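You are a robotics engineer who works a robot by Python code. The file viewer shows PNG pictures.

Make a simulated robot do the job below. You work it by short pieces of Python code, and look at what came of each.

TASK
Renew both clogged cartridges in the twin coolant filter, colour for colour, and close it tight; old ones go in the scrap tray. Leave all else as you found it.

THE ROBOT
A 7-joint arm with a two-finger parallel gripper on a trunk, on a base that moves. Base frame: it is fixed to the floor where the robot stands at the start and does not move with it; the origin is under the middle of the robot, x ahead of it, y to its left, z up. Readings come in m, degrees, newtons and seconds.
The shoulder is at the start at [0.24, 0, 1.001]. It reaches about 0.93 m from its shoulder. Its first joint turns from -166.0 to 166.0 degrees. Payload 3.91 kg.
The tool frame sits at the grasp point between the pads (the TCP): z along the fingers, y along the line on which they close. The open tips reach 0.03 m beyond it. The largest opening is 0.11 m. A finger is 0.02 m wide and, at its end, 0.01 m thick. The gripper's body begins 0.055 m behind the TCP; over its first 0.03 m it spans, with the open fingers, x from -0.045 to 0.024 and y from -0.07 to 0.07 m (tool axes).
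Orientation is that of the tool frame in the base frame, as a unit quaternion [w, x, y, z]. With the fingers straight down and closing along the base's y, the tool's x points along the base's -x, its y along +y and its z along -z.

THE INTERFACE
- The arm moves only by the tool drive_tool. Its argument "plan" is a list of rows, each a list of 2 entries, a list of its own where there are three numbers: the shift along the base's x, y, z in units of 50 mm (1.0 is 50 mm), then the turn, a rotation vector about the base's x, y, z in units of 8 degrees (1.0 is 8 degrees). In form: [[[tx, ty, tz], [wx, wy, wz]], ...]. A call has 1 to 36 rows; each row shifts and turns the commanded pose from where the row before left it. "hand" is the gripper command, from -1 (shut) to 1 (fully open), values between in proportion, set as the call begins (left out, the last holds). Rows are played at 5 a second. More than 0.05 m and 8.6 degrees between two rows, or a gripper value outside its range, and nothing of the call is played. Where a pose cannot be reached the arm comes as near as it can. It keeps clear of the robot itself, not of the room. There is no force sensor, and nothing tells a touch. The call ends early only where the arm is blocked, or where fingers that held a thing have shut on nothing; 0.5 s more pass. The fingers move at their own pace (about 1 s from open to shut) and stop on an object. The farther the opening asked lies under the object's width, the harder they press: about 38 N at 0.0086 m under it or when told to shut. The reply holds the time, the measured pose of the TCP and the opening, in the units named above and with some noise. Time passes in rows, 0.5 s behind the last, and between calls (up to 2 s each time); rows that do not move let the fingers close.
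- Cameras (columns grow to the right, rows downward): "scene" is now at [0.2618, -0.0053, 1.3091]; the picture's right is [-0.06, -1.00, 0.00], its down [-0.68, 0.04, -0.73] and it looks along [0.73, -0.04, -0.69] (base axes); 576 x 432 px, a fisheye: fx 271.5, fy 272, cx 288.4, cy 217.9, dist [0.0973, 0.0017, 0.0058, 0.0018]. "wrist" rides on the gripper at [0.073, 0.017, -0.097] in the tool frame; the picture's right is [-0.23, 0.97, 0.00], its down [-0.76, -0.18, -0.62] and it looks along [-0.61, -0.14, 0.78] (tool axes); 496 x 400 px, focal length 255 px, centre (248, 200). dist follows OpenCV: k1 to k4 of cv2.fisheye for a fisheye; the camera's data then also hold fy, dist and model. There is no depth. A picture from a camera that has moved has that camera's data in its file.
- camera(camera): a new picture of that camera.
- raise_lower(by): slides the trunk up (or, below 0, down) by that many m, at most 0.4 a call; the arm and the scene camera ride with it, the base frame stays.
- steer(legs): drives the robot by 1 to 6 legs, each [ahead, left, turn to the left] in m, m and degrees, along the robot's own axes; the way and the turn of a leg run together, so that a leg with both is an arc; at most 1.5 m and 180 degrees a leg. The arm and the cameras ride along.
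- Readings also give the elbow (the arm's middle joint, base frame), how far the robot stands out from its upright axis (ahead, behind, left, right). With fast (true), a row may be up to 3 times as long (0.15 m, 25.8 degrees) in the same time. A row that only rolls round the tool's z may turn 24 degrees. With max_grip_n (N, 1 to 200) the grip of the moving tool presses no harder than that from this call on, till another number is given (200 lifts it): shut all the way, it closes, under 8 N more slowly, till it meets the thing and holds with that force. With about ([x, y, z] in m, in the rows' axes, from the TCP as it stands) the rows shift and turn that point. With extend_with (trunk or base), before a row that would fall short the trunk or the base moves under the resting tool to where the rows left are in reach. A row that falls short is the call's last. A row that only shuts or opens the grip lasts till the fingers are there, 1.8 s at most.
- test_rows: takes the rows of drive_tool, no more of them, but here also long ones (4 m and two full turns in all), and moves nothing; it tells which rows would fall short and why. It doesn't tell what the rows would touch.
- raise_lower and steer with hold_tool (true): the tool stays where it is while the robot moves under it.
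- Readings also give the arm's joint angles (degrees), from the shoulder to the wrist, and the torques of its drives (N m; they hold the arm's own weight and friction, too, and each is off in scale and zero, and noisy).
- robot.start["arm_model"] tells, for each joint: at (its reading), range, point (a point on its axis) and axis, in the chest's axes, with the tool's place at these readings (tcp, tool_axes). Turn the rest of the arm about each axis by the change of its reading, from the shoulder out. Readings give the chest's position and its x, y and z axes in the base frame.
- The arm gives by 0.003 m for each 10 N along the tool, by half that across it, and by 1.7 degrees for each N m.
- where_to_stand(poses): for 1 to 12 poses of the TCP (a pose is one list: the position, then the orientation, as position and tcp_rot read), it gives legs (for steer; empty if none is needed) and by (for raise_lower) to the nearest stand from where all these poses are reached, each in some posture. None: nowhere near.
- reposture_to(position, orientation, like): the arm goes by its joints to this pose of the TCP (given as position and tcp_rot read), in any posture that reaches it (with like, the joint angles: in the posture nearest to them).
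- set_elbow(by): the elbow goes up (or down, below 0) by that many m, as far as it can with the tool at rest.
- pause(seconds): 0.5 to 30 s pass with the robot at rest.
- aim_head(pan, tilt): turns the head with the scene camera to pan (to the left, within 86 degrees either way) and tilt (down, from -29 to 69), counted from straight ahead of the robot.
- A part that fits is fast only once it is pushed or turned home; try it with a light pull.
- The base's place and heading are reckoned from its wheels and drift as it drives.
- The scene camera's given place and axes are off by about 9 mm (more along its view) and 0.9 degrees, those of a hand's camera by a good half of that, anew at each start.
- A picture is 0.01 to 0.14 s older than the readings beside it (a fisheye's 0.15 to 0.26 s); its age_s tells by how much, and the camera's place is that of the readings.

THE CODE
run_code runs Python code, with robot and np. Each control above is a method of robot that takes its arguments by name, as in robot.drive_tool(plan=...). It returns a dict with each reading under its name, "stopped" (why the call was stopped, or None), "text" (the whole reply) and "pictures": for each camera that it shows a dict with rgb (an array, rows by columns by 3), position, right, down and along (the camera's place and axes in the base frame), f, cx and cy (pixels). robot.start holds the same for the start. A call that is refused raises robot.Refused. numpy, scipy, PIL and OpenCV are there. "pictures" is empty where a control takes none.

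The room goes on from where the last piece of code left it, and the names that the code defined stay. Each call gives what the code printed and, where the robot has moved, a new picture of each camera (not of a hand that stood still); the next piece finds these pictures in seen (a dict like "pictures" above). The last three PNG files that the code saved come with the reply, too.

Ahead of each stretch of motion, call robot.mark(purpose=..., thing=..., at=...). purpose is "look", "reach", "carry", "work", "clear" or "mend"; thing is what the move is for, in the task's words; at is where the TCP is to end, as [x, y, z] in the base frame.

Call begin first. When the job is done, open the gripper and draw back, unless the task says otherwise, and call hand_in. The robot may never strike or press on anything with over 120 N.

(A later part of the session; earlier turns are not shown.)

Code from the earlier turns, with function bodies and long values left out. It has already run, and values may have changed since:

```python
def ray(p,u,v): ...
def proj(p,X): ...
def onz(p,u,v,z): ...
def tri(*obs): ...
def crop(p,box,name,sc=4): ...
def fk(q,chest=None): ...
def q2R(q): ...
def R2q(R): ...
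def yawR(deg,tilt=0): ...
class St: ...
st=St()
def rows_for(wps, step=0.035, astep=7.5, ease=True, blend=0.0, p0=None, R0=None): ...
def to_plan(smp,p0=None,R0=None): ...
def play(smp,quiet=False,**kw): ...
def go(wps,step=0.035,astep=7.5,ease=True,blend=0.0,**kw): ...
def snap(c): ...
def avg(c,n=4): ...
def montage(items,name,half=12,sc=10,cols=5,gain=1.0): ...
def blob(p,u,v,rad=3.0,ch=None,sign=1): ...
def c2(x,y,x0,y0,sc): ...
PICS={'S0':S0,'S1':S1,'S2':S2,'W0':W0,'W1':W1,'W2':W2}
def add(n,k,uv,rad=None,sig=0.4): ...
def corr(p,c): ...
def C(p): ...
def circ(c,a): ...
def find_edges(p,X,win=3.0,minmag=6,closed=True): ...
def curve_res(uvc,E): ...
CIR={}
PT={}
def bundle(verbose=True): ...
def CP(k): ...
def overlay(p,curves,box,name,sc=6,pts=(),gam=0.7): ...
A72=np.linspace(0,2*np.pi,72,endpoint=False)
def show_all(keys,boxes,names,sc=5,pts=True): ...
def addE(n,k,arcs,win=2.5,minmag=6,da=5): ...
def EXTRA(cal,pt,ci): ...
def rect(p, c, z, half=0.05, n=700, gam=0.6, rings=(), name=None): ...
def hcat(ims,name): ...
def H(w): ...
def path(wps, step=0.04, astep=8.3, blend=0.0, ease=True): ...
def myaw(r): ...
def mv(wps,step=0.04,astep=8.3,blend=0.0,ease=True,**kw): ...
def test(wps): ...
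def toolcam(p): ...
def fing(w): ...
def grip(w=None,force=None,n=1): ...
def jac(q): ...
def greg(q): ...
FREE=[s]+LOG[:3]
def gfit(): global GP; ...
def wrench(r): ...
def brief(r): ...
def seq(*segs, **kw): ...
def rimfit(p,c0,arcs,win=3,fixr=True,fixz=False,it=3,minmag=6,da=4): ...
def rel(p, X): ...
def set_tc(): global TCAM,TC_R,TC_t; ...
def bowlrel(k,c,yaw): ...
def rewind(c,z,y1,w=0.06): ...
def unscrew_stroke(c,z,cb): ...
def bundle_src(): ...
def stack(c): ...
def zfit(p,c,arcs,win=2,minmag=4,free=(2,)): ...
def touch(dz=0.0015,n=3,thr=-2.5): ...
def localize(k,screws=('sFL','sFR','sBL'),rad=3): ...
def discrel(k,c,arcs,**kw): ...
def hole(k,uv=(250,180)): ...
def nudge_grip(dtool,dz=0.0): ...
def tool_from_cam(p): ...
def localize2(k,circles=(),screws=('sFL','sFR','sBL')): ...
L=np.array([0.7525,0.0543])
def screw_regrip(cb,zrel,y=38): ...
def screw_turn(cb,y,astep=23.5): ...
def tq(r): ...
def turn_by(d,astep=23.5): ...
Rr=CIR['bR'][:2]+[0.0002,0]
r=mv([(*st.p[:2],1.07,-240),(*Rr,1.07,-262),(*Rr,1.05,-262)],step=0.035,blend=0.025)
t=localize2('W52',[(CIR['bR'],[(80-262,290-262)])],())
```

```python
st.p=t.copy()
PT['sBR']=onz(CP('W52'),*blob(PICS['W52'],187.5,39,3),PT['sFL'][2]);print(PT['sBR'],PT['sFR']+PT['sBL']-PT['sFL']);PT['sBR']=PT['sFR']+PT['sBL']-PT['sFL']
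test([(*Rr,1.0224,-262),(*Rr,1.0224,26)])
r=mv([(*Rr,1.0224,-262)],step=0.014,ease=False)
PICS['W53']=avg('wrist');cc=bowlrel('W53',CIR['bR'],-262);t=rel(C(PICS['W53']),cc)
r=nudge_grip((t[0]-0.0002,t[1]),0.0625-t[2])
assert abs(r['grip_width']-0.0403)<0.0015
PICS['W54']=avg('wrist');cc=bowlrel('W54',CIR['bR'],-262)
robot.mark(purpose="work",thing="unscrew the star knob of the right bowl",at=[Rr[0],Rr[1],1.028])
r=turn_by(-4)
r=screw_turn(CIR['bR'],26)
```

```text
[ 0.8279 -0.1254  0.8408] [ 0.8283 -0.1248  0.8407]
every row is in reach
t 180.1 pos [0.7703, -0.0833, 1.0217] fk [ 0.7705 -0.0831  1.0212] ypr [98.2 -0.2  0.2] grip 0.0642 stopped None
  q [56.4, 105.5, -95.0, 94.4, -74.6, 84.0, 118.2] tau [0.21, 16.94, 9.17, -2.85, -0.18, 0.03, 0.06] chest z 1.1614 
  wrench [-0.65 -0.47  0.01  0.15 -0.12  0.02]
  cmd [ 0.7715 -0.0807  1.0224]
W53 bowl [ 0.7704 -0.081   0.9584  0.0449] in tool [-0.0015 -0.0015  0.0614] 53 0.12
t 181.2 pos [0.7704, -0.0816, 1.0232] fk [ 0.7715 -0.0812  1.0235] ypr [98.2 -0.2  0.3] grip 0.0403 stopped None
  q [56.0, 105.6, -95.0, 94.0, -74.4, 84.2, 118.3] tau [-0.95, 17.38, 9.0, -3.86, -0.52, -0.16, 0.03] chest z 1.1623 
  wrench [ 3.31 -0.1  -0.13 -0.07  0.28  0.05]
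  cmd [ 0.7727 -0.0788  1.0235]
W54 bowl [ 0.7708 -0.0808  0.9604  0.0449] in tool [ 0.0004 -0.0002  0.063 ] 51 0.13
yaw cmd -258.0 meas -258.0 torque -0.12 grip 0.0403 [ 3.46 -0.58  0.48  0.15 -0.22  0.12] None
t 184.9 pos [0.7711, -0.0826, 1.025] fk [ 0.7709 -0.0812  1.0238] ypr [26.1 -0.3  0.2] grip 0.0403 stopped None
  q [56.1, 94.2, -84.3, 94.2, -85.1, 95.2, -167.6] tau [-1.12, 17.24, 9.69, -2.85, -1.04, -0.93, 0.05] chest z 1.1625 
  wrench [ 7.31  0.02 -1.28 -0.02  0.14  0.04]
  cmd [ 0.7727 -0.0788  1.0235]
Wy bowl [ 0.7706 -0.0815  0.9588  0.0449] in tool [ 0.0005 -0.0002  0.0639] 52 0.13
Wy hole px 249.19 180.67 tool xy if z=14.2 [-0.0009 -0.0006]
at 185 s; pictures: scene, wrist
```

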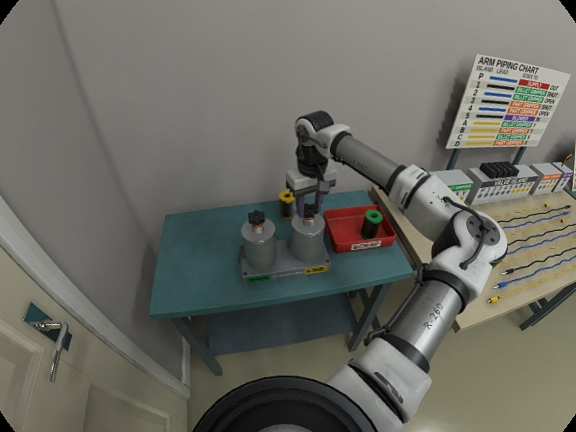

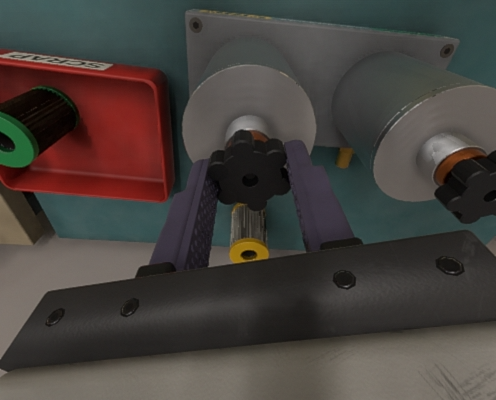

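```python
def regrip(cb,zrel,y):
    play([(st.p.copy(),st.R)],hand=H(0.06),quiet=True)
    r=seq(([(*st.p,y)],dict(astep=23.5)),quiet=True);FREE.append(r);gfit()
    assert not r['stopped']
    PICS['Wx']=avg('wrist',3);cc=bowlrel('Wx',cb,y);t=rel(C(PICS['Wx']),cc)
    assert np.hypot(t[0],t[1])<0.004 and abs(zrel-t[2])<0.004
    d=st.R.apply([0.8*(t[0]-0.0002),0.8*t[1],0]);d[2]=0.8*(zrel-t[2])
    r=play([(st.p+d,st.R)]*2,hand=-1.0,quiet=True);print('grip',r['grip_width'],wrench(r).round(1))
    assert abs(r['grip_width']-0.0403)<0.0015
for i in range(4):
    regrip(CIR['bR'],0.0635+0.00104*i,-274)
    if i<3:
        r=screw_turn(CIR['bR'],26);assert not r['stopped']
    else:
        r=seq(([(*st.p,26)],dict(astep=23.5)),([(*(st.p+[0,0,0.005]),26)],dict(step=0.0025,ease=False)))
PICS['W55']=avg('wrist');cc=bowlrel('W55',CIR['bR'],26);hole('W55')
hcat([overlay(CP(k),[],(170,80,340,270),None,4,gam=0.55) for k in('W12','W55')],'a.png')
```

```text
Wx bowl [ 0.7721 -0.0801  0.9595  0.0449] in tool [-0.0001  0.0013  0.0635] 53 0.13
grip 0.0404 [ 0.   0.1  0.  -0.  -0.1  0. ]
t 192.8 pos [0.7715, -0.0812, 1.024] fk [ 0.7712 -0.0815  1.0241] ypr [26.5 -0.   0.1] grip 0.0404 stopped None
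  q [56.0, 93.9, -84.0, 94.2, -85.6, 95.6, -167.9] tau [-0.75, 15.96, 9.66, -2.37, -0.53, -0.33, 0.05] chest z 1.1627 
  wrench [ 4.05 -0.29 -1.35  0.09  0.24  0.03]
  cmd [ 0.7717 -0.0785  1.0235]
Wy bowl [ 0.7717 -0.0815  0.9607  0.0449] in tool [ 0.0009 -0.0001  0.0637] 52 0.13
Wy hole px 249.13 180.52 tool xy if z=14.2 [-0.0008 -0.0006]
Wx bowl [ 0.7721 -0.0807  0.9597  0.0449] in tool [0.0005 0.001  0.0629] 53 0.12
grip 0.0403 [-0.1 -0.1 -0.2 -0.  -0.1 -0. ]
t 201.6 pos [0.7709, -0.0811, 1.0256] fk [ 0.7713 -0.0808  1.0254] ypr [26.1  0.1 -0.2] grip 0.0403 stopped None
  q [55.9, 94.1, -83.7, 94.3, -85.5, 96.0, -167.3] tau [-1.85, 15.43, 8.56, 0.07, 0.57, 0.39, -0.02] chest z 1.1607 
  wrench [-2.89  2.73 -2.37 -0.12  0.09  0.11]
  cmd [ 0.7709 -0.0787  1.0248]
Wy bowl [ 0.7716 -0.0815  0.9587  0.0449] in tool [ 0.0006 -0.      0.0649] 52 0.12
Wy hole px 249.07 180.00 tool xy if z=14.2 [-0.0004 -0.0006]
Wx bowl [ 0.7704 -0.0817  0.9584  0.0449] in tool [ 0.0015 -0.0001  0.0637] 53 0.14
grip 0.0403 [ 1.5 -0.6  0.3  0.1  0.1 -0. ]
t 210.0 pos [0.7712, -0.0816, 1.0262] fk [ 0.7703 -0.0805  1.0263] ypr [26.2 -0.3  0.2] grip 0.0403 stopped None
  q [56.0, 94.0, -83.5, 94.3, -85.5, 96.0, -167.5] tau [0.17, 16.82, 8.12, -1.44, -0.28, 0.29, 0.0] chest z 1.1608 
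  wrench [-0.29 -1.01 -2.4  -0.01  0.02  0.09]
  cmd [ 0.7709 -0.0797  1.0263]
Wy bowl [ 0.7718 -0.0824  0.9593  0.0449] in tool [ 0.0005 -0.0002  0.0665] 52 0.12
Wy hole px 249.30 179.88 tool xy if z=14.2 [-0.0004 -0.0004]
Wx bowl [ 0.7719 -0.081   0.9586  0.0449] in tool [-0.0002 -0.0008  0.0662] 53 0.13
grip 0.0403 [ 0.2  0.6  0.6 -0.1  0.1 -0. ]
t 219.1 pos [0.7708, -0.0812, 1.0302] fk [ 0.77  -0.081  1.029] ypr [26.5  0.1 -0.1] grip 0.0403 stopped None
  q [55.9, 94.4, -83.5, 94.1, -85.1, 96.3, -167.9] tau [-0.55, 18.5, 10.48, -1.36, -0.39, -0.3, 0.16] chest z 1.1609 
  wrench [ 1.08  0.78  2.23 -0.07 -0.19 -0.06]
  cmd [ 0.7716 -0.0795  1.0316]
W55 bowl [ 0.7714 -0.0806  0.9602  0.0449] in tool [-0.0002  0.0005  0.07  ] 52 0.14
W55 hole px 249.72 182.37 tool xy if z=14.2 [-0.002  -0.0006]
at 219 s; pictures: scene, wrist, a.png
```

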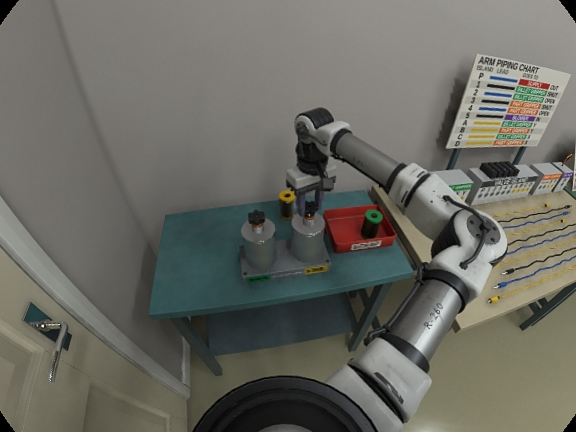

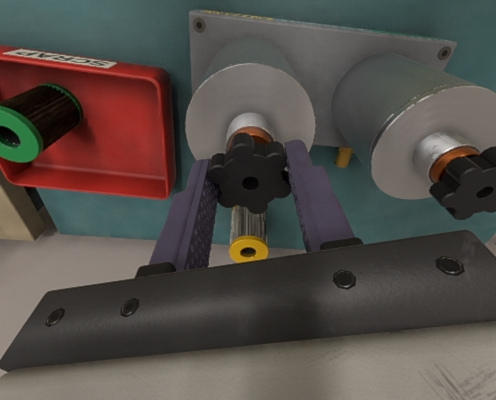

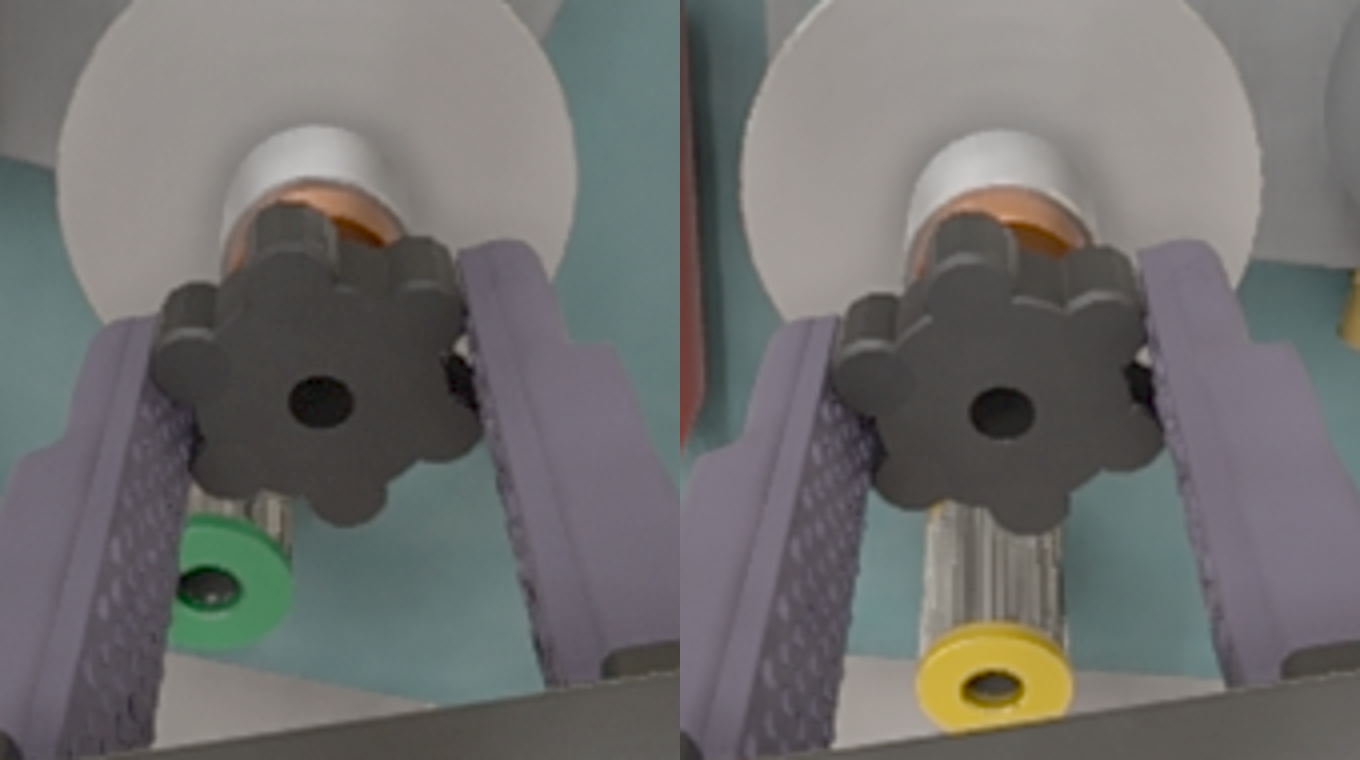

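```python
st.p=localize2('W55',[(CIR['bR'],[(106,316)])],('sFR',))
KR=np.array([0.727,-0.25])
robot.mark(purpose="carry",thing="right star knob to the table",at=[KR[0],KR[1],0.832])
test([(*st.p[:2],1.07,26),(*KR,1.05,-15),(*KR,0.83,-15)])
r=mv([(*st.p[:2],1.039,26)],step=0.005,ease=False)
assert wrench(r)[2]<8
r=seq(([(*st.p[:2],1.08,24),(*KR,1.05,-15),(*KR,0.843,-15)],dict(step=0.042,blend=0.07)),([(*KR,0.832,-15)],dict(step=0.004,ease=False)))
PICS['W56']=avg('wrist');hole('W56')
```

```text
W55 TCP by camera [ 0.7715 -0.0812  1.0299] [26.58  0.14 -0.02] cmd [ 0.7716 -0.0795  1.0316] diff [-0.     -0.0017 -0.0017] cost 2.7
every row is in reach
t 220.0 pos [0.7706, -0.0815, 1.0395] fk [ 0.7705 -0.0814  1.039 ] ypr [26.3 -0.1 -0.1] grip 0.0403 stopped None
  q [55.9, 95.2, -82.8, 93.9, -84.5, 96.8, -167.7] tau [-0.32, 17.18, 8.99, -1.57, -0.11, 0.2, 0.01] chest z 1.1609 
  wrench [ 0.   -0.23 -0.47  0.02  0.1   0.08]
  cmd [ 0.7715 -0.0812  1.039 ]
t 223.2 pos [0.7273, -0.2488, 0.8321] fk [ 0.7273 -0.2494  0.8328] ypr [-14.9  -0.   -0.3] grip 0.0403 stopped None
  q [72.8, 79.8, -97.8, 89.7, -100.5, 82.4, -146.8] tau [-0.86, 17.52, 9.52, 0.83, -0.2, 0.08, 0.05] chest z 1.161 
  wrench [ 0.16  0.93  0.75 -0.18  0.01  0.05]
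  cmd [ 0.727 -0.25   0.832]
W56 hole px 250.18 182.86 tool xy if z=14.2 [-0.0024 -0.0004]
at 223 s; pictures: scene, wrist
```

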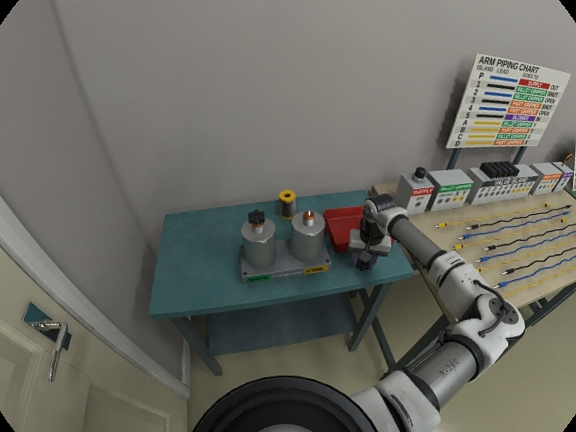

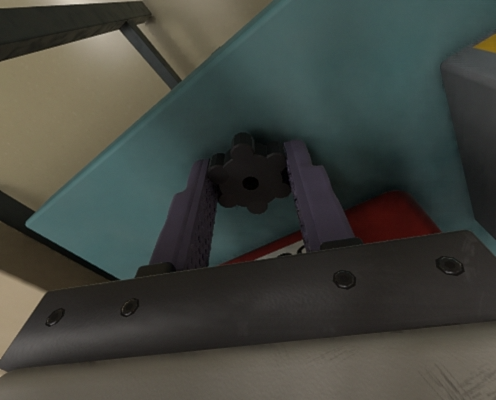

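```python
r=touch(0.0012,2,-2.0);zK2=st.p[2]
robot.mark(purpose="clear",thing="right star knob",at=[KR[0],KR[1],0.9])
r=grip(0.06)
PICS['W57']=avg('wrist');hole('W57')
robot.mark(purpose="reach",thing="right filter bowl",at=[Rr[0],Rr[1],0.9933])
r=seq(([(*KR,1.065,-5),(*Rr,1.065,8),(*Rr,1.02,8)],dict(step=0.042,blend=0.06)),([(*Rr,0.9933,8)],dict(step=0.014,ease=False)))
FREE.append(r);gfit()
PICS['W58']=avg('wrist');cc=bowlrel('W58',CIR['bR'],8);t=rel(C(PICS['W58']),cc)
assert np.hypot(t[0],t[1])<0.004 and abs(0.0333-t[2])<0.004
r=nudge_grip((0.8*(t[0]-0.0002),0.8*t[1]),0.8*(0.0333-t[2]))
PICS['W59']=avg('wrist');cc=bowlrel('W59',CIR['bR'],8);t=localize2('W59',[(CIR['bR'],[(88,298)])],('sFR',))
hcat([overlay(CP(k),[],(170,80,340,270),None,4,gam=0.55) for k in('W58','W59')],'a.png')
```

```text
t 223.6 pos [0.7273, -0.2489, 0.8321] fk [ 0.7272 -0.2494  0.8328] ypr [-14.9  -0.2  -0.3] grip 0.0403 stopped None
  q [72.8, 79.8, -97.8, 89.7, -100.5, 82.4, -146.8] tau [-0.76, 16.45, 8.78, -0.74, -0.19, 0.06, 0.05] chest z 1.161 
  wrench [ 2.46 -1.19 -2.69  0.2   0.39  0.03]
  cmd [ 0.727  -0.25    0.8308]
t 224.4 pos [0.7263, -0.2499, 0.8316] fk [ 0.7274 -0.2497  0.8319] ypr [-14.8   0.    0. ] grip 0.0604 stopped None
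  q [72.8, 79.7, -97.8, 89.5, -100.4, 82.3, -147.0] tau [-0.31, 17.26, 9.85, -0.17, -0.13, 0.15, 0.07] chest z 1.1609 
  wrench [ 0.94 -0.79  0.49  0.18  0.21  0.01]
  cmd [ 0.727  -0.25    0.8308]
W57 hole px 250.04 184.28 tool xy if z=14.2 [-0.0032 -0.0007]
t 227.6 pos [0.7712, -0.0819, 0.994] fk [ 0.7708 -0.0813  0.9928] ypr [ 8.1 -0.1 -0.1] grip 0.0604 stopped None
  q [56.3, 92.7, -87.2, 95.1, -87.2, 92.5, -149.3] tau [-0.24, 17.23, 9.67, -1.34, -0.15, 0.03, 0.09] chest z 1.1614 
  wrench [ 0.33 -0.07  0.3   0.07  0.02  0.  ]
  cmd [ 0.7715 -0.0807  0.9933]
W58 bowl [ 0.7714 -0.0814  0.9605  0.0449] in tool [0.0007 0.0004 0.033 ] 47 0.15
t 228.8 pos [0.7707, -0.0805, 0.9951] fk [ 0.7697 -0.0805  0.9941] ypr [ 8.1 -0.2 -0.1] grip 0.0317 stopped None
  q [56.4, 92.8, -87.1, 95.4, -87.1, 92.5, -149.1] tau [-0.36, 16.85, 9.8, -0.64, -0.13, -0.11, 0.21] chest z 1.1614 
  wrench [-0.9   1.03 -0.05 -0.03 -0.28 -0.11]
  cmd [ 0.7711 -0.0804  0.9935]
W59 bowl [ 0.771  -0.0811  0.9599  0.0449] in tool [-0.0002 -0.0001  0.0344] 52 0.13
W59 TCP by camera [ 0.7709 -0.0807  0.9943] [ 8.25 -0.2   0.05] cmd [ 0.7711 -0.0804  0.9935] diff [-0.0002 -0.0003  0.0008] cost 6.2
at 229 s; pictures: scene, wrist, a.png
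```

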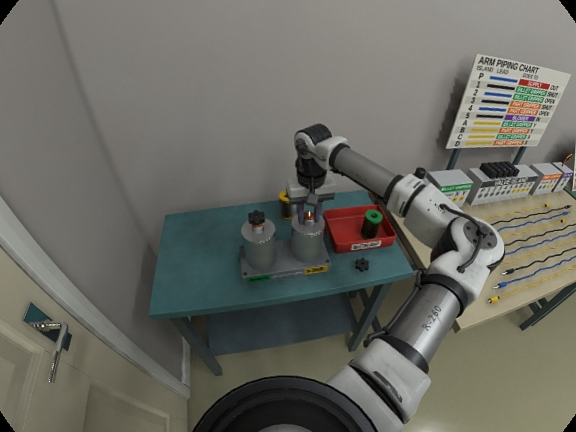

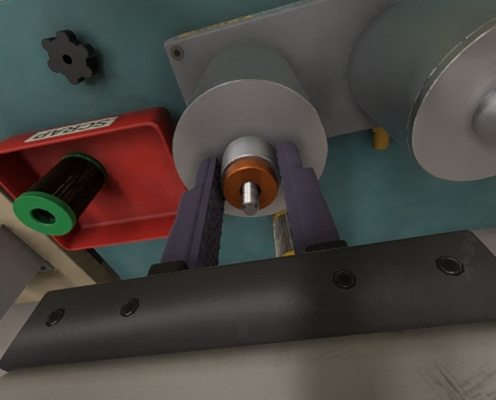

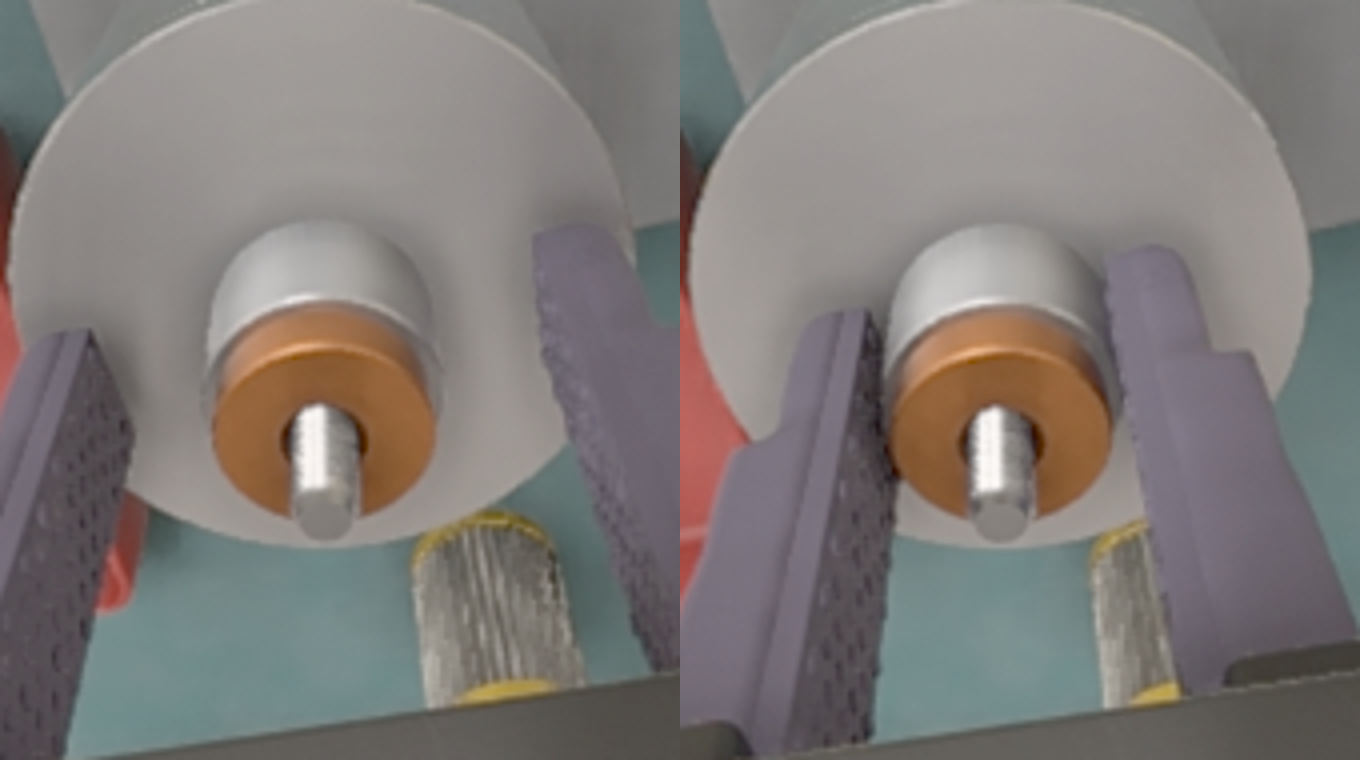

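```python
st.p=t.copy()
BR=np.array([0.87,0.19])
robot.mark(purpose="carry",thing="right filter bowl with its washer to the table",at=[BR[0],BR[1],0.954])
test([(*Rr,1.19,8),(*BR,1.19,8),(*BR,0.95,8)])
R2=np.array([0.7712,-0.0807])
r=mv([(*R2,1.0015,8)],step=0.0036,ease=False)
assert wrench(r)[2]<12 and 0.028<r['grip_width']<0.033
r=seq(([(*R2,1.026,8)],dict(step=0.0125,ease=False)),([(*R2,1.188,8)],dict(step=0.028)))
PICS['W60']=avg('wrist');PICS['S60']=avg('scene')
hcat([overlay(CP('W60'),[],(170,0,340,230),None,4,gam=0.55),overlay(CP('S60'),[],(230,130,350,285),None,6)],'a.png')
```

```text
every row is in reach
t 229.7 pos [0.7715, -0.0815, 0.9986] fk [ 0.7709 -0.0815  0.9987] ypr [ 8.1 -0.1 -0.2] grip 0.0317 stopped None
  q [56.3, 93.2, -86.8, 95.1, -86.8, 92.9, -149.2] tau [-1.09, 19.72, 12.06, -1.33, -0.1, -0.15, 0.12] chest z 1.1613 
  wrench [ 1.03  1.26  6.39 -0.05  0.06 -0.03]
  cmd [ 0.7712 -0.0807  1.0015]
t 231.9 pos [0.7711, -0.0799, 1.1887] fk [ 0.7706 -0.0804  1.1877] ypr [8.1 0.  0. ] grip 0.0317 stopped None
  q [52.7, 106.7, -73.5, 83.6, -74.6, 107.5, -152.5] tau [-0.44, 19.3, 10.79, -2.79, -0.11, 0.11, 0.13] chest z 1.1618 
  wrench [-0.54  0.46  5.69 -0.02 -0.05 -0.04]
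  cmd [ 0.7712 -0.0807  1.188 ]
at 232 s; pictures: scene, wrist, a.png
```

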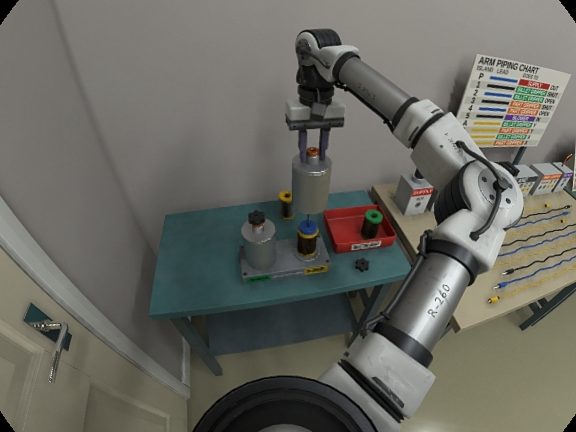

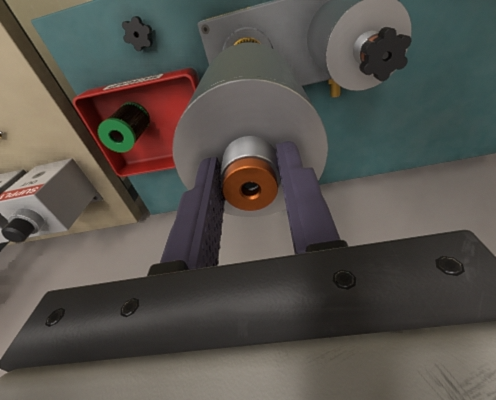

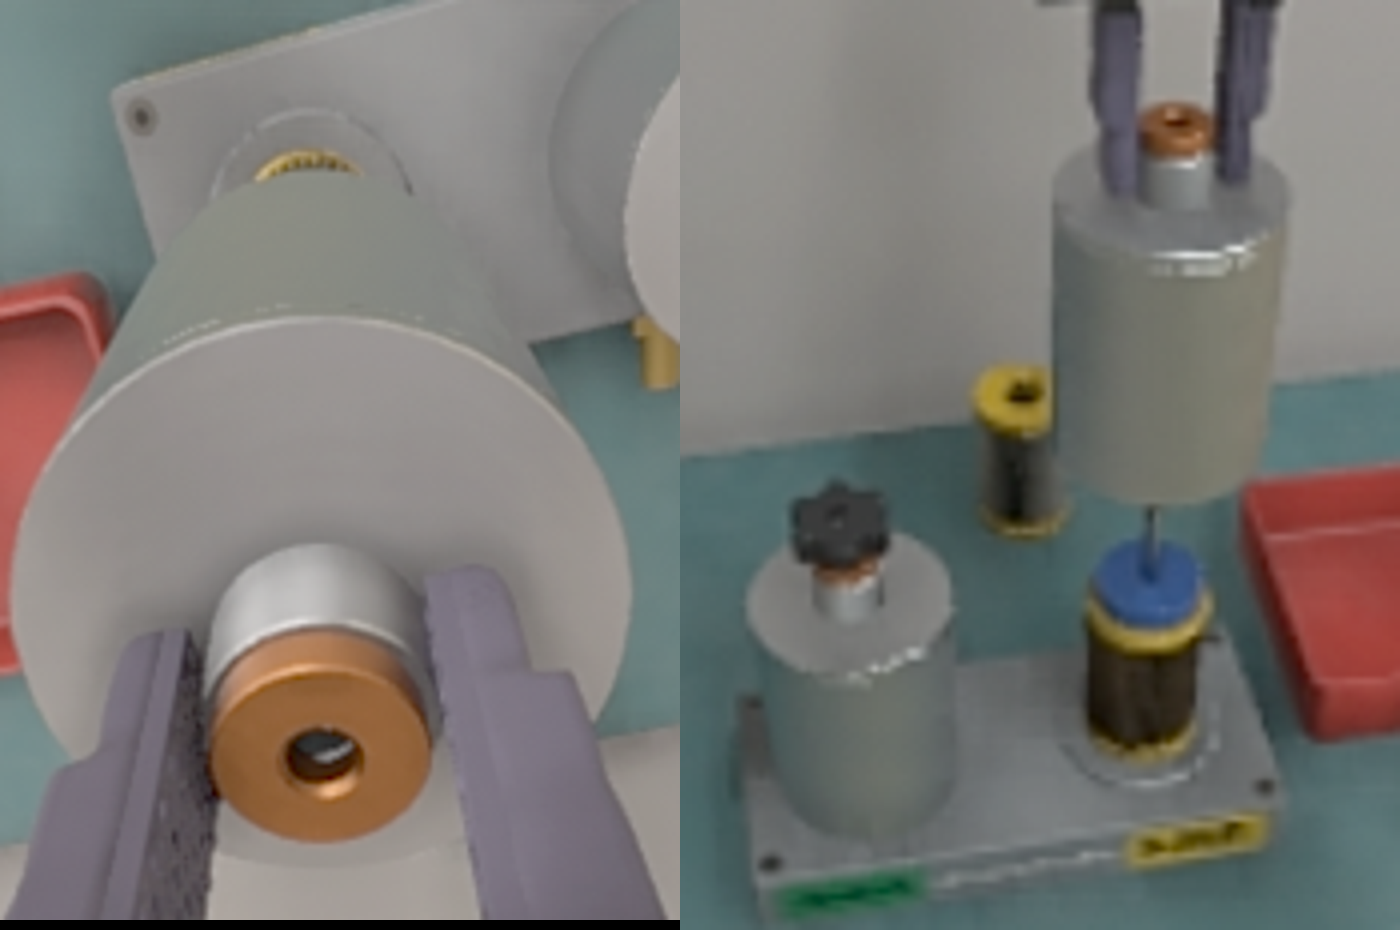

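```python
r=seq(([(*BR,1.183,8),(*BR,0.966,8)],dict(step=0.028,blend=0.09)),([(*BR,0.9535,8)],dict(step=0.0042,ease=False)))
if wrench(r)[2]>0.5: r=touch(0.0012,3,0.0)
zB2=st.p[2]
PICS['W61']=avg('wrist')
def path(wps,step=0.04,astep=8.3,blend=0.0,ease=True):
    out=[];p=st.p.copy();y=st.yaw
    tl=np.degrees(np.arccos(np.clip(-st.R.apply([0,0,1])[2],-1,1)))
    for w in wps:
        p1=np.array(w[:3],float);y1=w[3] if len(w)>3 else y;t1=w[4] if len(w)>4 else 0.0
        n=int(abs(y1-y)//170)+1
        for i in range(1,n+1): out.append((p+(p1-p)*i/n,yawR(y+(y1-y)*i/n,tl+(t1-tl)*i/n)))
        p,y,tl=p1,y1,t1
    return rows_for(out,step,astep,ease,blend),y
TL=9;YW=-10;ZT=yawR(YW,TL).apply([0,0,1])
def lean(x,y,z):
    # pose with the hand leaned so that the grip point (25 mm past the TCP) is where it would be for an upright TCP at x,y,z
    return (*(np.array([x,y,z-0.025])-0.025*ZT),YW,TL)
Y=np.array([0.9765,-0.0326])
print(robot.test_rows(plan=to_plan([(np.array(lean(*c,z)[:3]),yawR(YW,TL)) for c,z in ((Rr,1.06),(Rr,0.955),(Rr,1.14),(Y,1.03),(Y,0.91))]))['text'])
hcat([overlay(CP(k),[],(170,80,340,270),None,4,gam=0.55) for k in('W60','W61')],'a.png')
```

```text
t 236.7 pos [0.8712, 0.1898, 0.9561] fk [0.87   0.1903 0.9538] ypr [ 8.1 -0.1 -0.1] grip 0.0317 stopped None
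  q [13.3, 91.2, -92.6, 60.3, -87.8, 88.3, -141.3] tau [-0.74, 22.35, 8.11, -1.37, -0.38, -0.21, 0.04] chest z 1.1619 
  wrench [ 1.74  0.99  0.38 -0.12 -0.01  0.05]
  cmd [0.87   0.19   0.9535]
every row is in reach
at 237 s; pictures: scene, wrist, a.png
```

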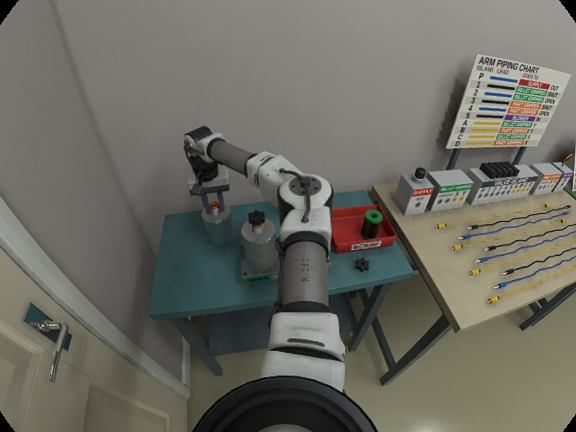

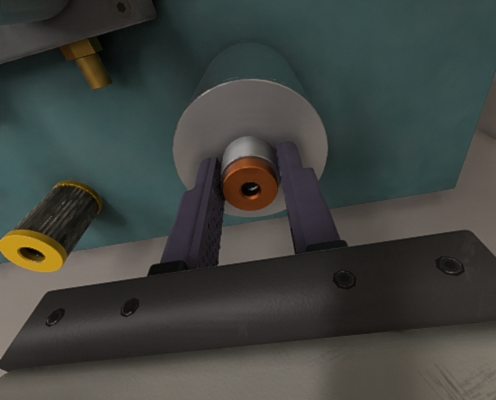

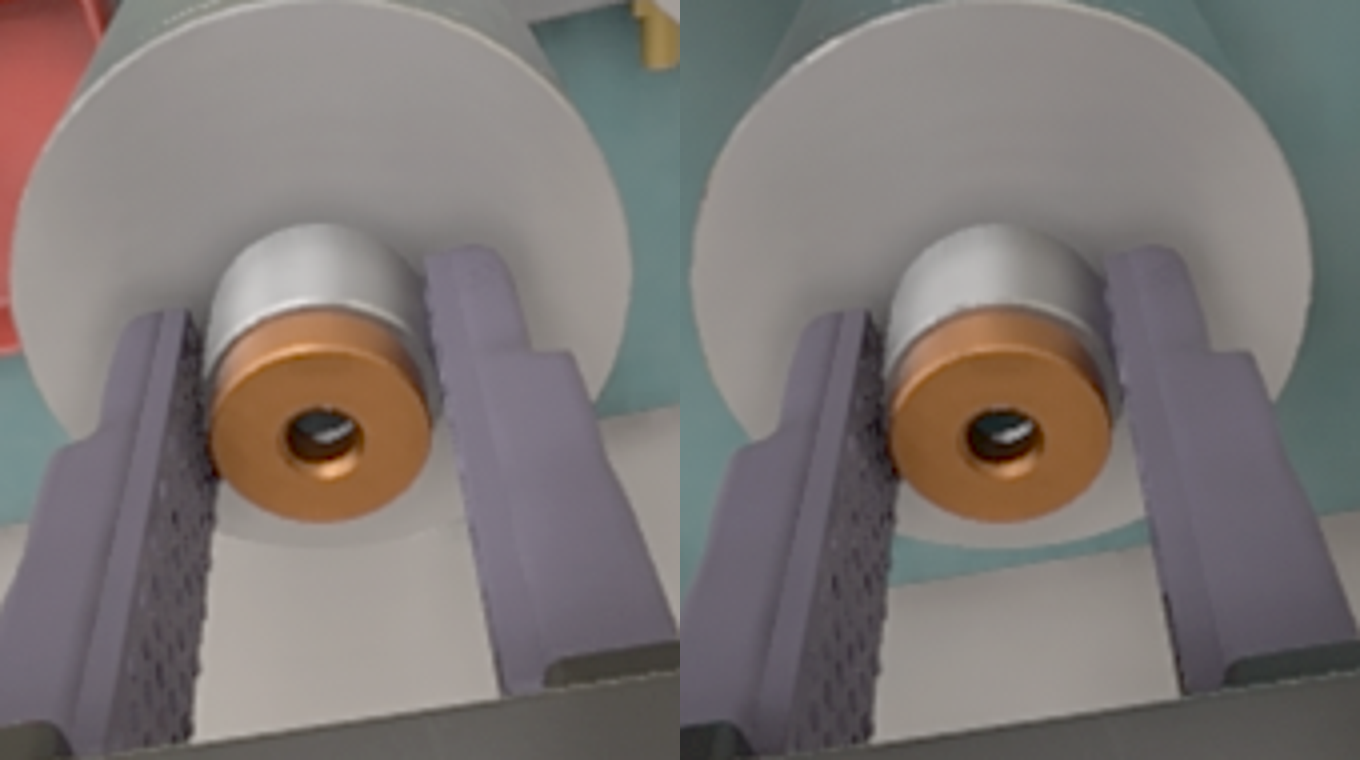

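```python
robot.mark(purpose="clear",thing="right filter bowl",at=[BR[0],BR[1],1.02])
r=grip(0.072)
PICS['W62']=avg('wrist');BRw=bowlrel('W62',[*BR,0.9205,0.0449],8)
robot.mark(purpose="reach",thing="blue plate on the old yellow cartridge",at=list(lean(*R2,0.968)[:3]))
r=mv([(*BR,1.065,8),lean(*R2,1.065),lean(*R2,0.985)],step=0.04,blend=0.045)
FREE.append(r);gfit()
PICS['W63']=avg('wrist')
PLR=np.array([*CIR['bR'][:2],0.9467,0.0239])
discrel('W63',PLR,[(85,255),(-75,-35),(15,55)])
t=localize2('W63',[(PLR,[(85,255),(-75,-35),(15,55)])],('sFR','sBR'))
overlay(CP('W63'),[circ(PLR,A72)],(150,30,350,250),'a.png',4,gam=0.55)
```

```text
t 237.7 pos [0.8704, 0.1892, 0.9527] fk [0.8698 0.1906 0.9527] ypr [ 8.1 -0.1 -0.1] grip 0.0718 stopped None
  q [13.3, 91.1, -92.6, 60.3, -87.8, 88.2, -141.3] tau [-0.58, 21.84, 8.25, -1.16, -0.1, 0.2, 0.06] chest z 1.1618 
  wrench [-0.28  0.16  0.72 -0.05  0.06  0.03]
  cmd [0.87   0.19   0.9535]
W62 bowl [0.8713 0.1902 0.9205 0.0449] in tool [0.     0.     0.0327] 41 0.11
t 241.0 pos [0.7666, -0.0792, 0.9857] fk [ 0.7665 -0.079   0.984 ] ypr [-9.7 -9.  -0. ] grip 0.0718 stopped None
  q [60.2, 94.0, -89.5, 103.4, -93.2, 84.3, -126.7] tau [-0.6, 16.46, 9.77, -1.95, -0.3, 0.07, 0.07] chest z 1.1615 
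  wrench [ 2.36  0.02  0.85 -0.13  0.03  0.  ]
  cmd [ 0.7673 -0.08    0.9847]
W63 disc [ 0.7703 -0.0815  0.9476  0.0239] in tool [ 0.0025 -0.0019  0.0374] 60 0.13
W63 TCP by camera [ 0.7685 -0.0782  0.9841] [-9.7  -8.73 -0.2 ] cmd [ 0.7673 -0.08    0.9847] diff [ 0.0011  0.0019 -0.0006] cost 181.1
at 241 s; pictures: scene, wrist, a.png
```

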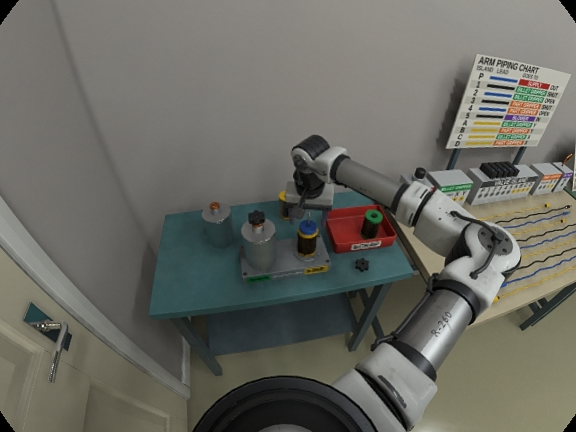

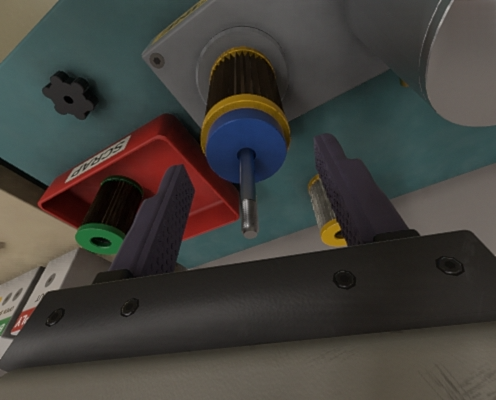

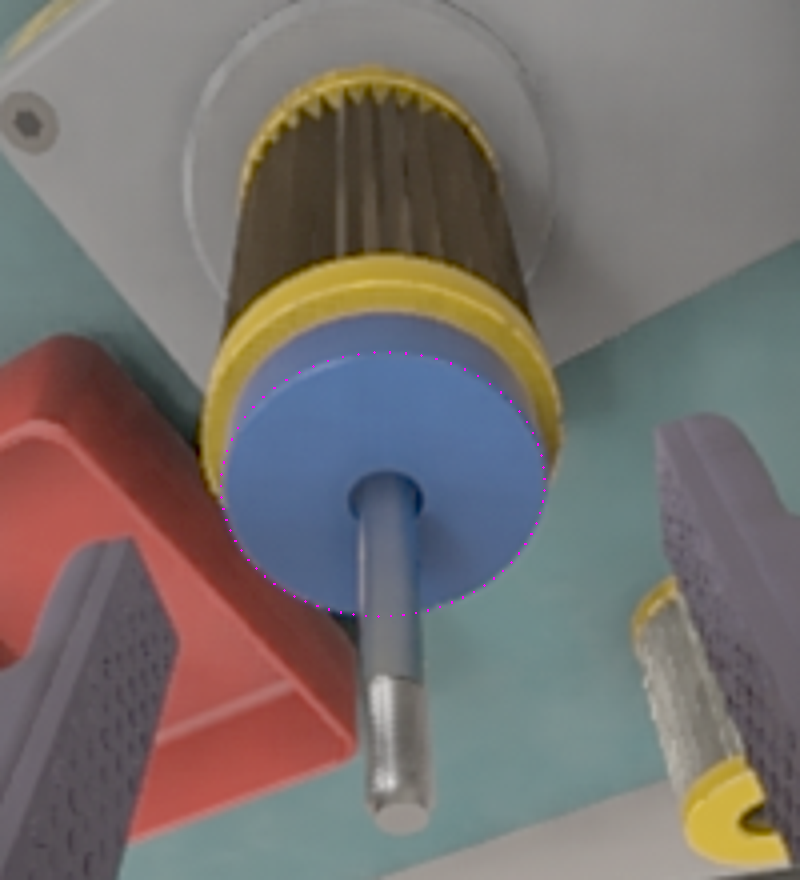

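```python
ARC=[(100,240),(-70,-35),(15,50)]
st.p=localize2('W63',[(PLR,ARC)],('sFR',))
r=mv([lean(*R2,0.9682)],step=0.009,ease=False)
PICS['W64']=avg('wrist');t=localize2('W64',[(PLR,ARC)],('sFR',))
d=np.array(lean(*R2,0.968)[:3])-t;print(d);assert np.abs(d).max()<0.004
r=play([(st.p+0.8*d,st.R)]*2,hand=-1.0)
PICS['W65']=avg('wrist');discrel('W65',PLR,ARC)
hcat([overlay(CP(k),[],(170,60,340,270),None,4,gam=0.55) for k in('W64','W65')],'a.png')
```

```text
W63 TCP by camera [ 0.7682 -0.078   0.9845] [-9.61 -8.84 -0.13] cmd [ 0.7673 -0.08    0.9847] diff [ 0.0008  0.002  -0.0002] cost 7.7
t 241.8 pos [0.7661, -0.0811, 0.9681] fk [ 0.7654 -0.0811  0.967 ] ypr [-9.7 -9.  -0. ] grip 0.0718 stopped None
  q [60.5, 92.9, -91.1, 103.7, -94.7, 83.0, -126.6] tau [-0.66, 16.2, 9.32, -1.2, -0.44, -0.04, 0.19] chest z 1.1615 
  wrench [ 0.5   0.72 -0.7  -0.19 -0.07 -0.12]
  cmd [ 0.7673 -0.08    0.9679]
W64 TCP by camera [ 0.7672 -0.0802  0.9668] [-9.7  -8.82 -0.16] cmd [ 0.7673 -0.08    0.9679] diff [-0.0002 -0.0002 -0.0011] cost 9.4
[0.0002 0.0002 0.0009]
t 243.0 pos [0.7676, -0.0806, 0.9699] fk [ 0.7665 -0.0804  0.9683] ypr [-9.7 -8.9 -0.2] grip 0.0463 stopped None
  q [60.3, 93.0, -91.0, 103.5, -94.6, 83.1, -126.7] tau [-0.86, 15.83, 9.8, -1.15, -0.37, -0.01, 0.13] chest z 1.1615 
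  wrench [ 0.44  0.9  -0.05 -0.17  0.   -0.06]
  cmd [ 0.7675 -0.0799  0.9686]
W65 disc [ 0.7705 -0.0812  0.9469  0.0239] in tool [ 0.0002 -0.0003  0.0212] 47 0.16
at 243 s; pictures: scene, wrist, a.png
```

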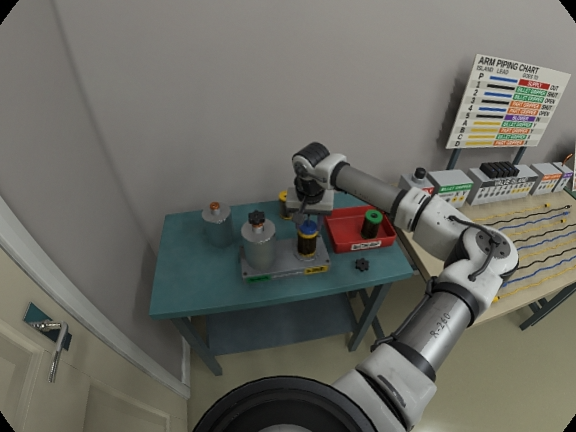

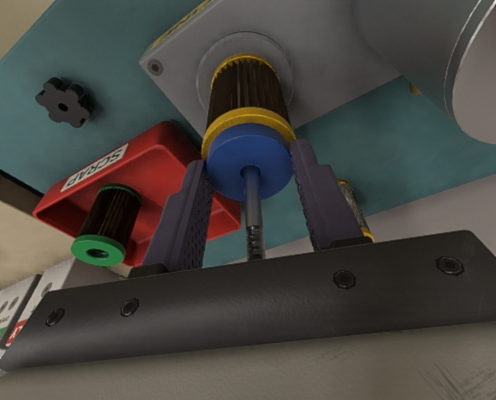

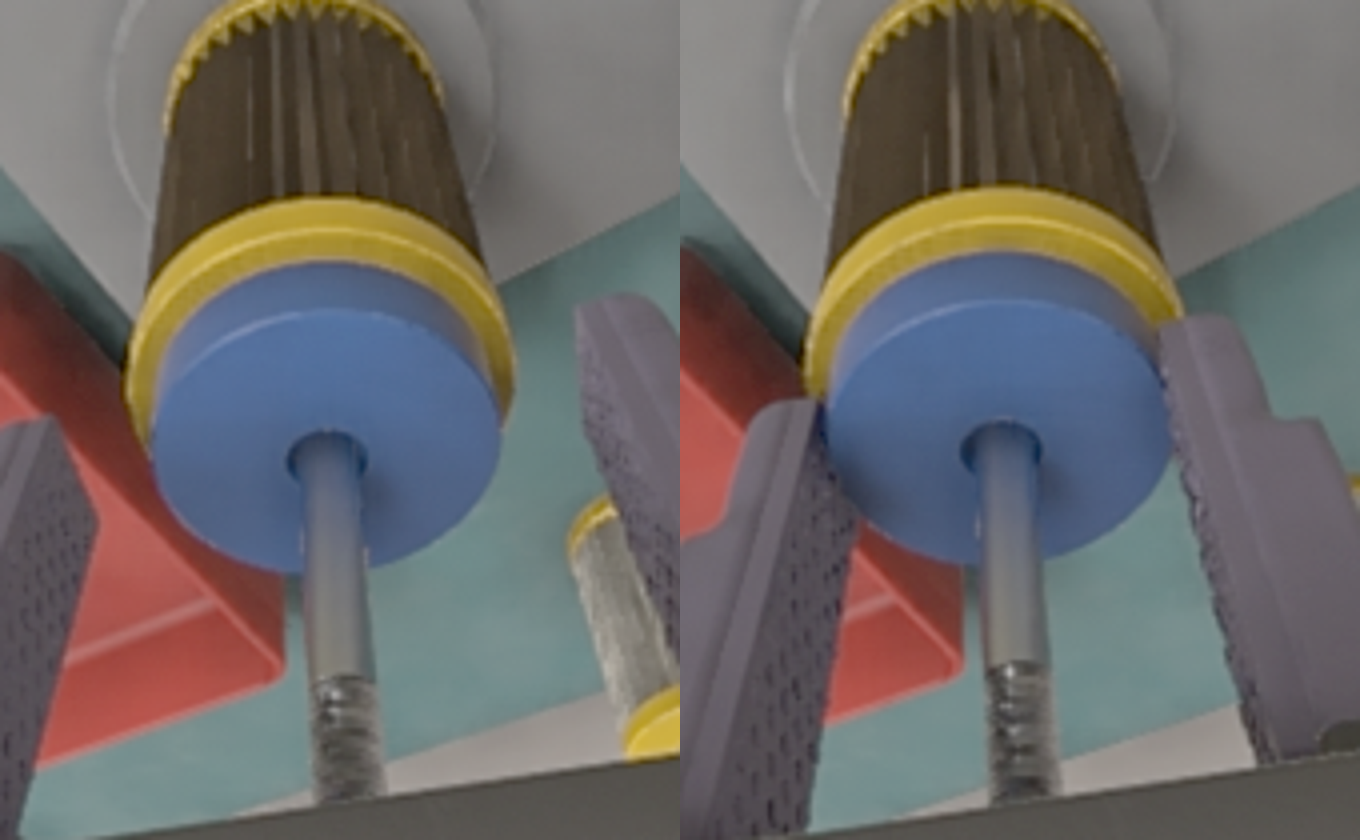

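```python
robot.mark(purpose="carry",thing="blue plate onto the new yellow cartridge",at=list(lean(*Y,0.9232)[:3]))
r=seq(([lean(*R2,0.976)],dict(step=0.008,ease=False)),([lean(*R2,1.08),lean(Y[0]-0.004,Y[1],1.02),lean(*Y,0.938)],dict(step=0.032,blend=0.028)))
FREE.append(r);gfit()
PICS['W66']=avg('wrist')
_,tp=discrel('W66',[*Y,0.938-0.0213,0.0239],[(100,240),(-70,50)])
_,t0=discrel('W65',[*R2,0.929,0.028],[(125,215)],fixz=True,win=2.5)
cc,t1=discrel('W66',[*Y,0.8842,0.028],[(125,215)],fixz=True,win=2.5)
print('move needed',st.R.apply(t1-t0))
_,t0=discrel('W65',[*R2,0.845,0.028],[(115,225)],fixz=True,win=2,minmag=3)
_,t1=discrel('W66',[*Y,0.8003,0.028],[(115,225)],fixz=True,win=2,minmag=3)
print('move needed',st.R.apply(t1-t0))
hcat([overlay(C(PICS[k]),[circ(cc,A72)] if k=='W66' else [],(170,40,340,250),None,4,gam=0.55) for k in('W65','W66')],'a.png')
```

```text
t 246.4 pos [0.9709, -0.0339, 0.9392] fk [ 0.9705 -0.0342  0.9372] ypr [-9.7 -8.9 -0.2] grip 0.046 stopped None
  q [22.3, 89.2, -93.0, 40.0, -92.5, 79.7, -152.1] tau [-0.8, 24.47, 6.61, -1.45, -0.24, -0.05, 0.12] chest z 1.1615 
  wrench [ 0.64  0.3   1.42 -0.03  0.12 -0.04]
  cmd [ 0.9726 -0.0319  0.9377]
W66 disc [ 0.9759 -0.0356  0.9161  0.0239] in tool [-0.0002 -0.0003  0.0221] 66 0.16
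W65 disc [ 0.7702 -0.0803  0.929   0.028 ] in tool [0.0034 0.0006 0.0388] 23 0.11
W66 disc [ 0.9761 -0.0336  0.8842  0.028 ] in tool [0.0049 0.0018 0.0536] 23 0.11
move needed [ 0.001   0.0011 -0.0148]
W65 disc [ 0.7715 -0.081   0.845   0.028 ] in tool [0.015  0.0005 0.122 ] 18 0.51
W66 disc [ 0.9782 -0.0352  0.8003  0.028 ] in tool [0.0155 0.0009 0.1369] 26 0.31
move needed [ 0.0019  0.     -0.0147]
at 246 s; pictures: scene, wrist, a.png
```

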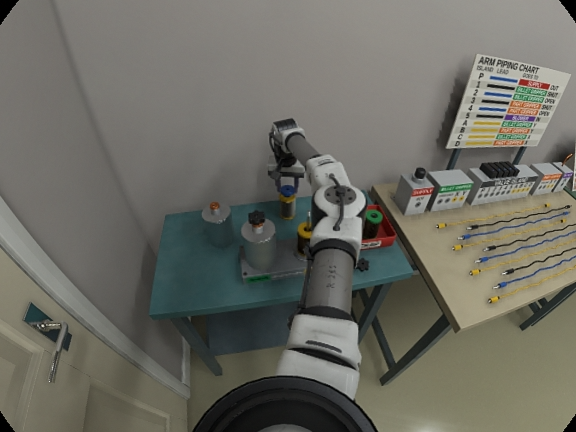

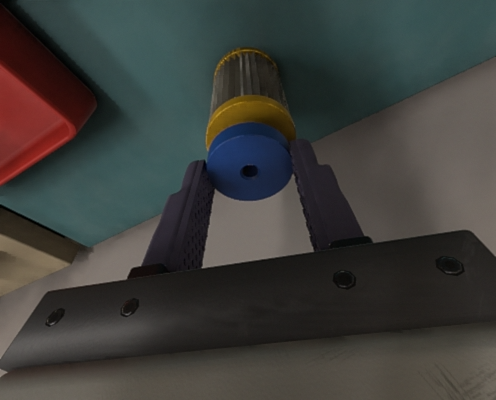

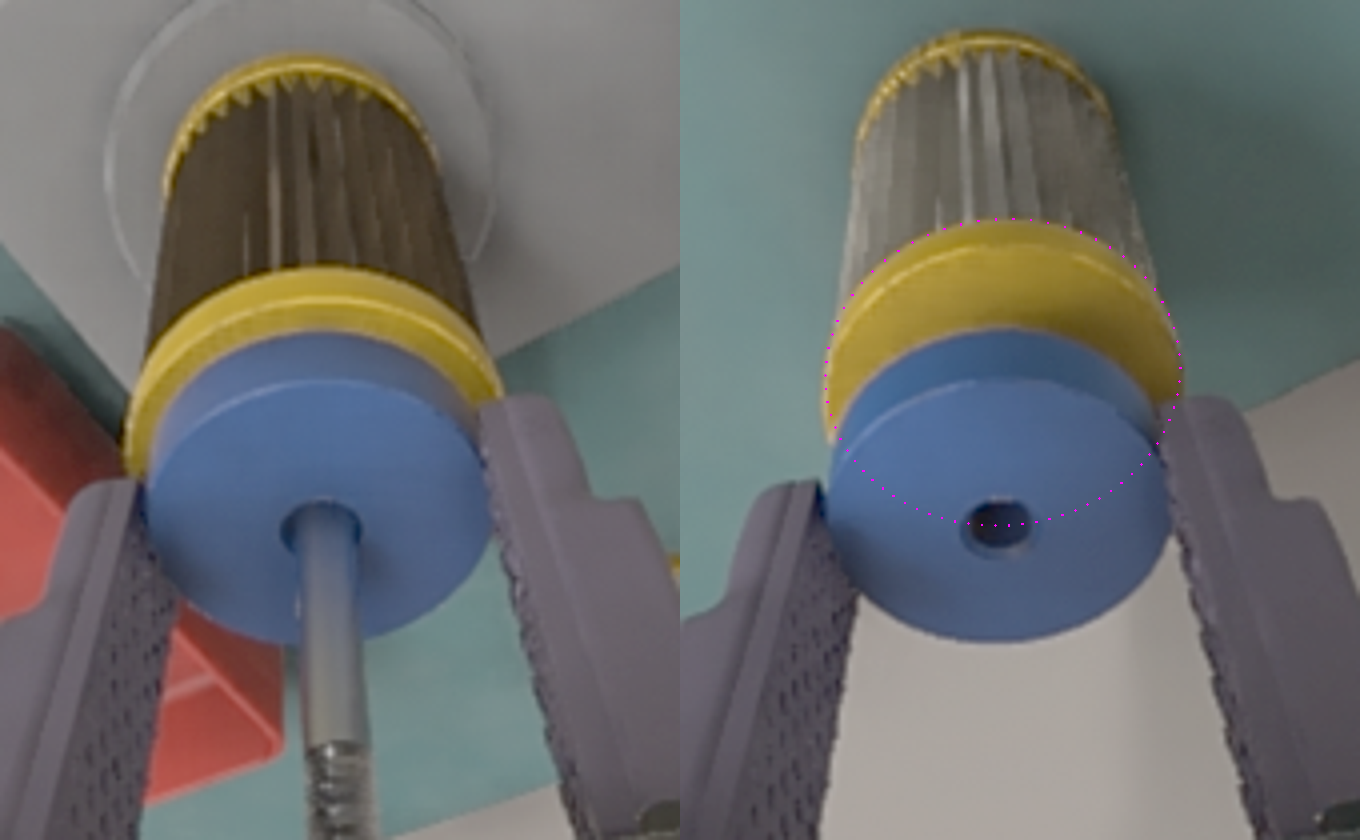

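```python
Y=Y+[0.0013,0.0017]
r=mv([lean(*Y,0.9226)],step=0.0052,ease=False)
PICS['W67']=avg('wrist')
_,tp=discrel('W67',[*Y,0.902,0.0239],[(100,240),(-70,50)],fixz=True)
cc,t1=discrel('W67',[*Y,0.8842,0.028],[(125,215)],fixz=True,win=2.5)
print('cartridge minus plate',st.R.apply(t1-tp))
_,tp=discrel('W64',PLR,ARC,fixz=True)
cc,t1=discrel('W64',[*R2,0.929,0.028],[(125,215)],fixz=True,win=2.5)
print('reference',st.R.apply(t1-tp))
hcat([overlay(C(PICS[k]),[],(170,40,340,250),None,4,gam=0.55) for k in('W65','W67')],'a.png')
```

```text
t 247.9 pos [0.972, -0.0318, 0.9243] fk [ 0.9717 -0.0318  0.9232] ypr [-9.7 -9.  -0.2] grip 0.046 stopped None
  q [21.6, 88.1, -93.4, 39.0, -92.9, 78.5, -152.3] tau [-0.6, 22.33, 5.84, -1.85, -0.04, 0.11, 0.01] chest z 1.1615 
  wrench [ 0.61 -0.47 -1.82  0.21  0.25  0.09]
  cmd [ 0.9739 -0.0302  0.9223]
W67 disc [ 0.9751 -0.0324  0.902   0.0239] in tool [0.0011 0.0006 0.02  ] 55 0.49
W67 disc [ 0.9776 -0.0312  0.8842  0.028 ] in tool [0.0017 0.0022 0.0379] 15 1.07
cartridge minus plate [ 0.0024  0.0012 -0.0178]
W64 disc [ 0.7718 -0.0811  0.9467  0.0239] in tool [-0.0007  0.0003  0.02  ] 48 0.13
W64 disc [ 0.7715 -0.0805  0.929   0.028 ] in tool [0.0025 0.0008 0.0374] 23 0.01
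reference [-0.0004  0.0006 -0.0177]
at 248 s; pictures: scene, wrist, a.png
```

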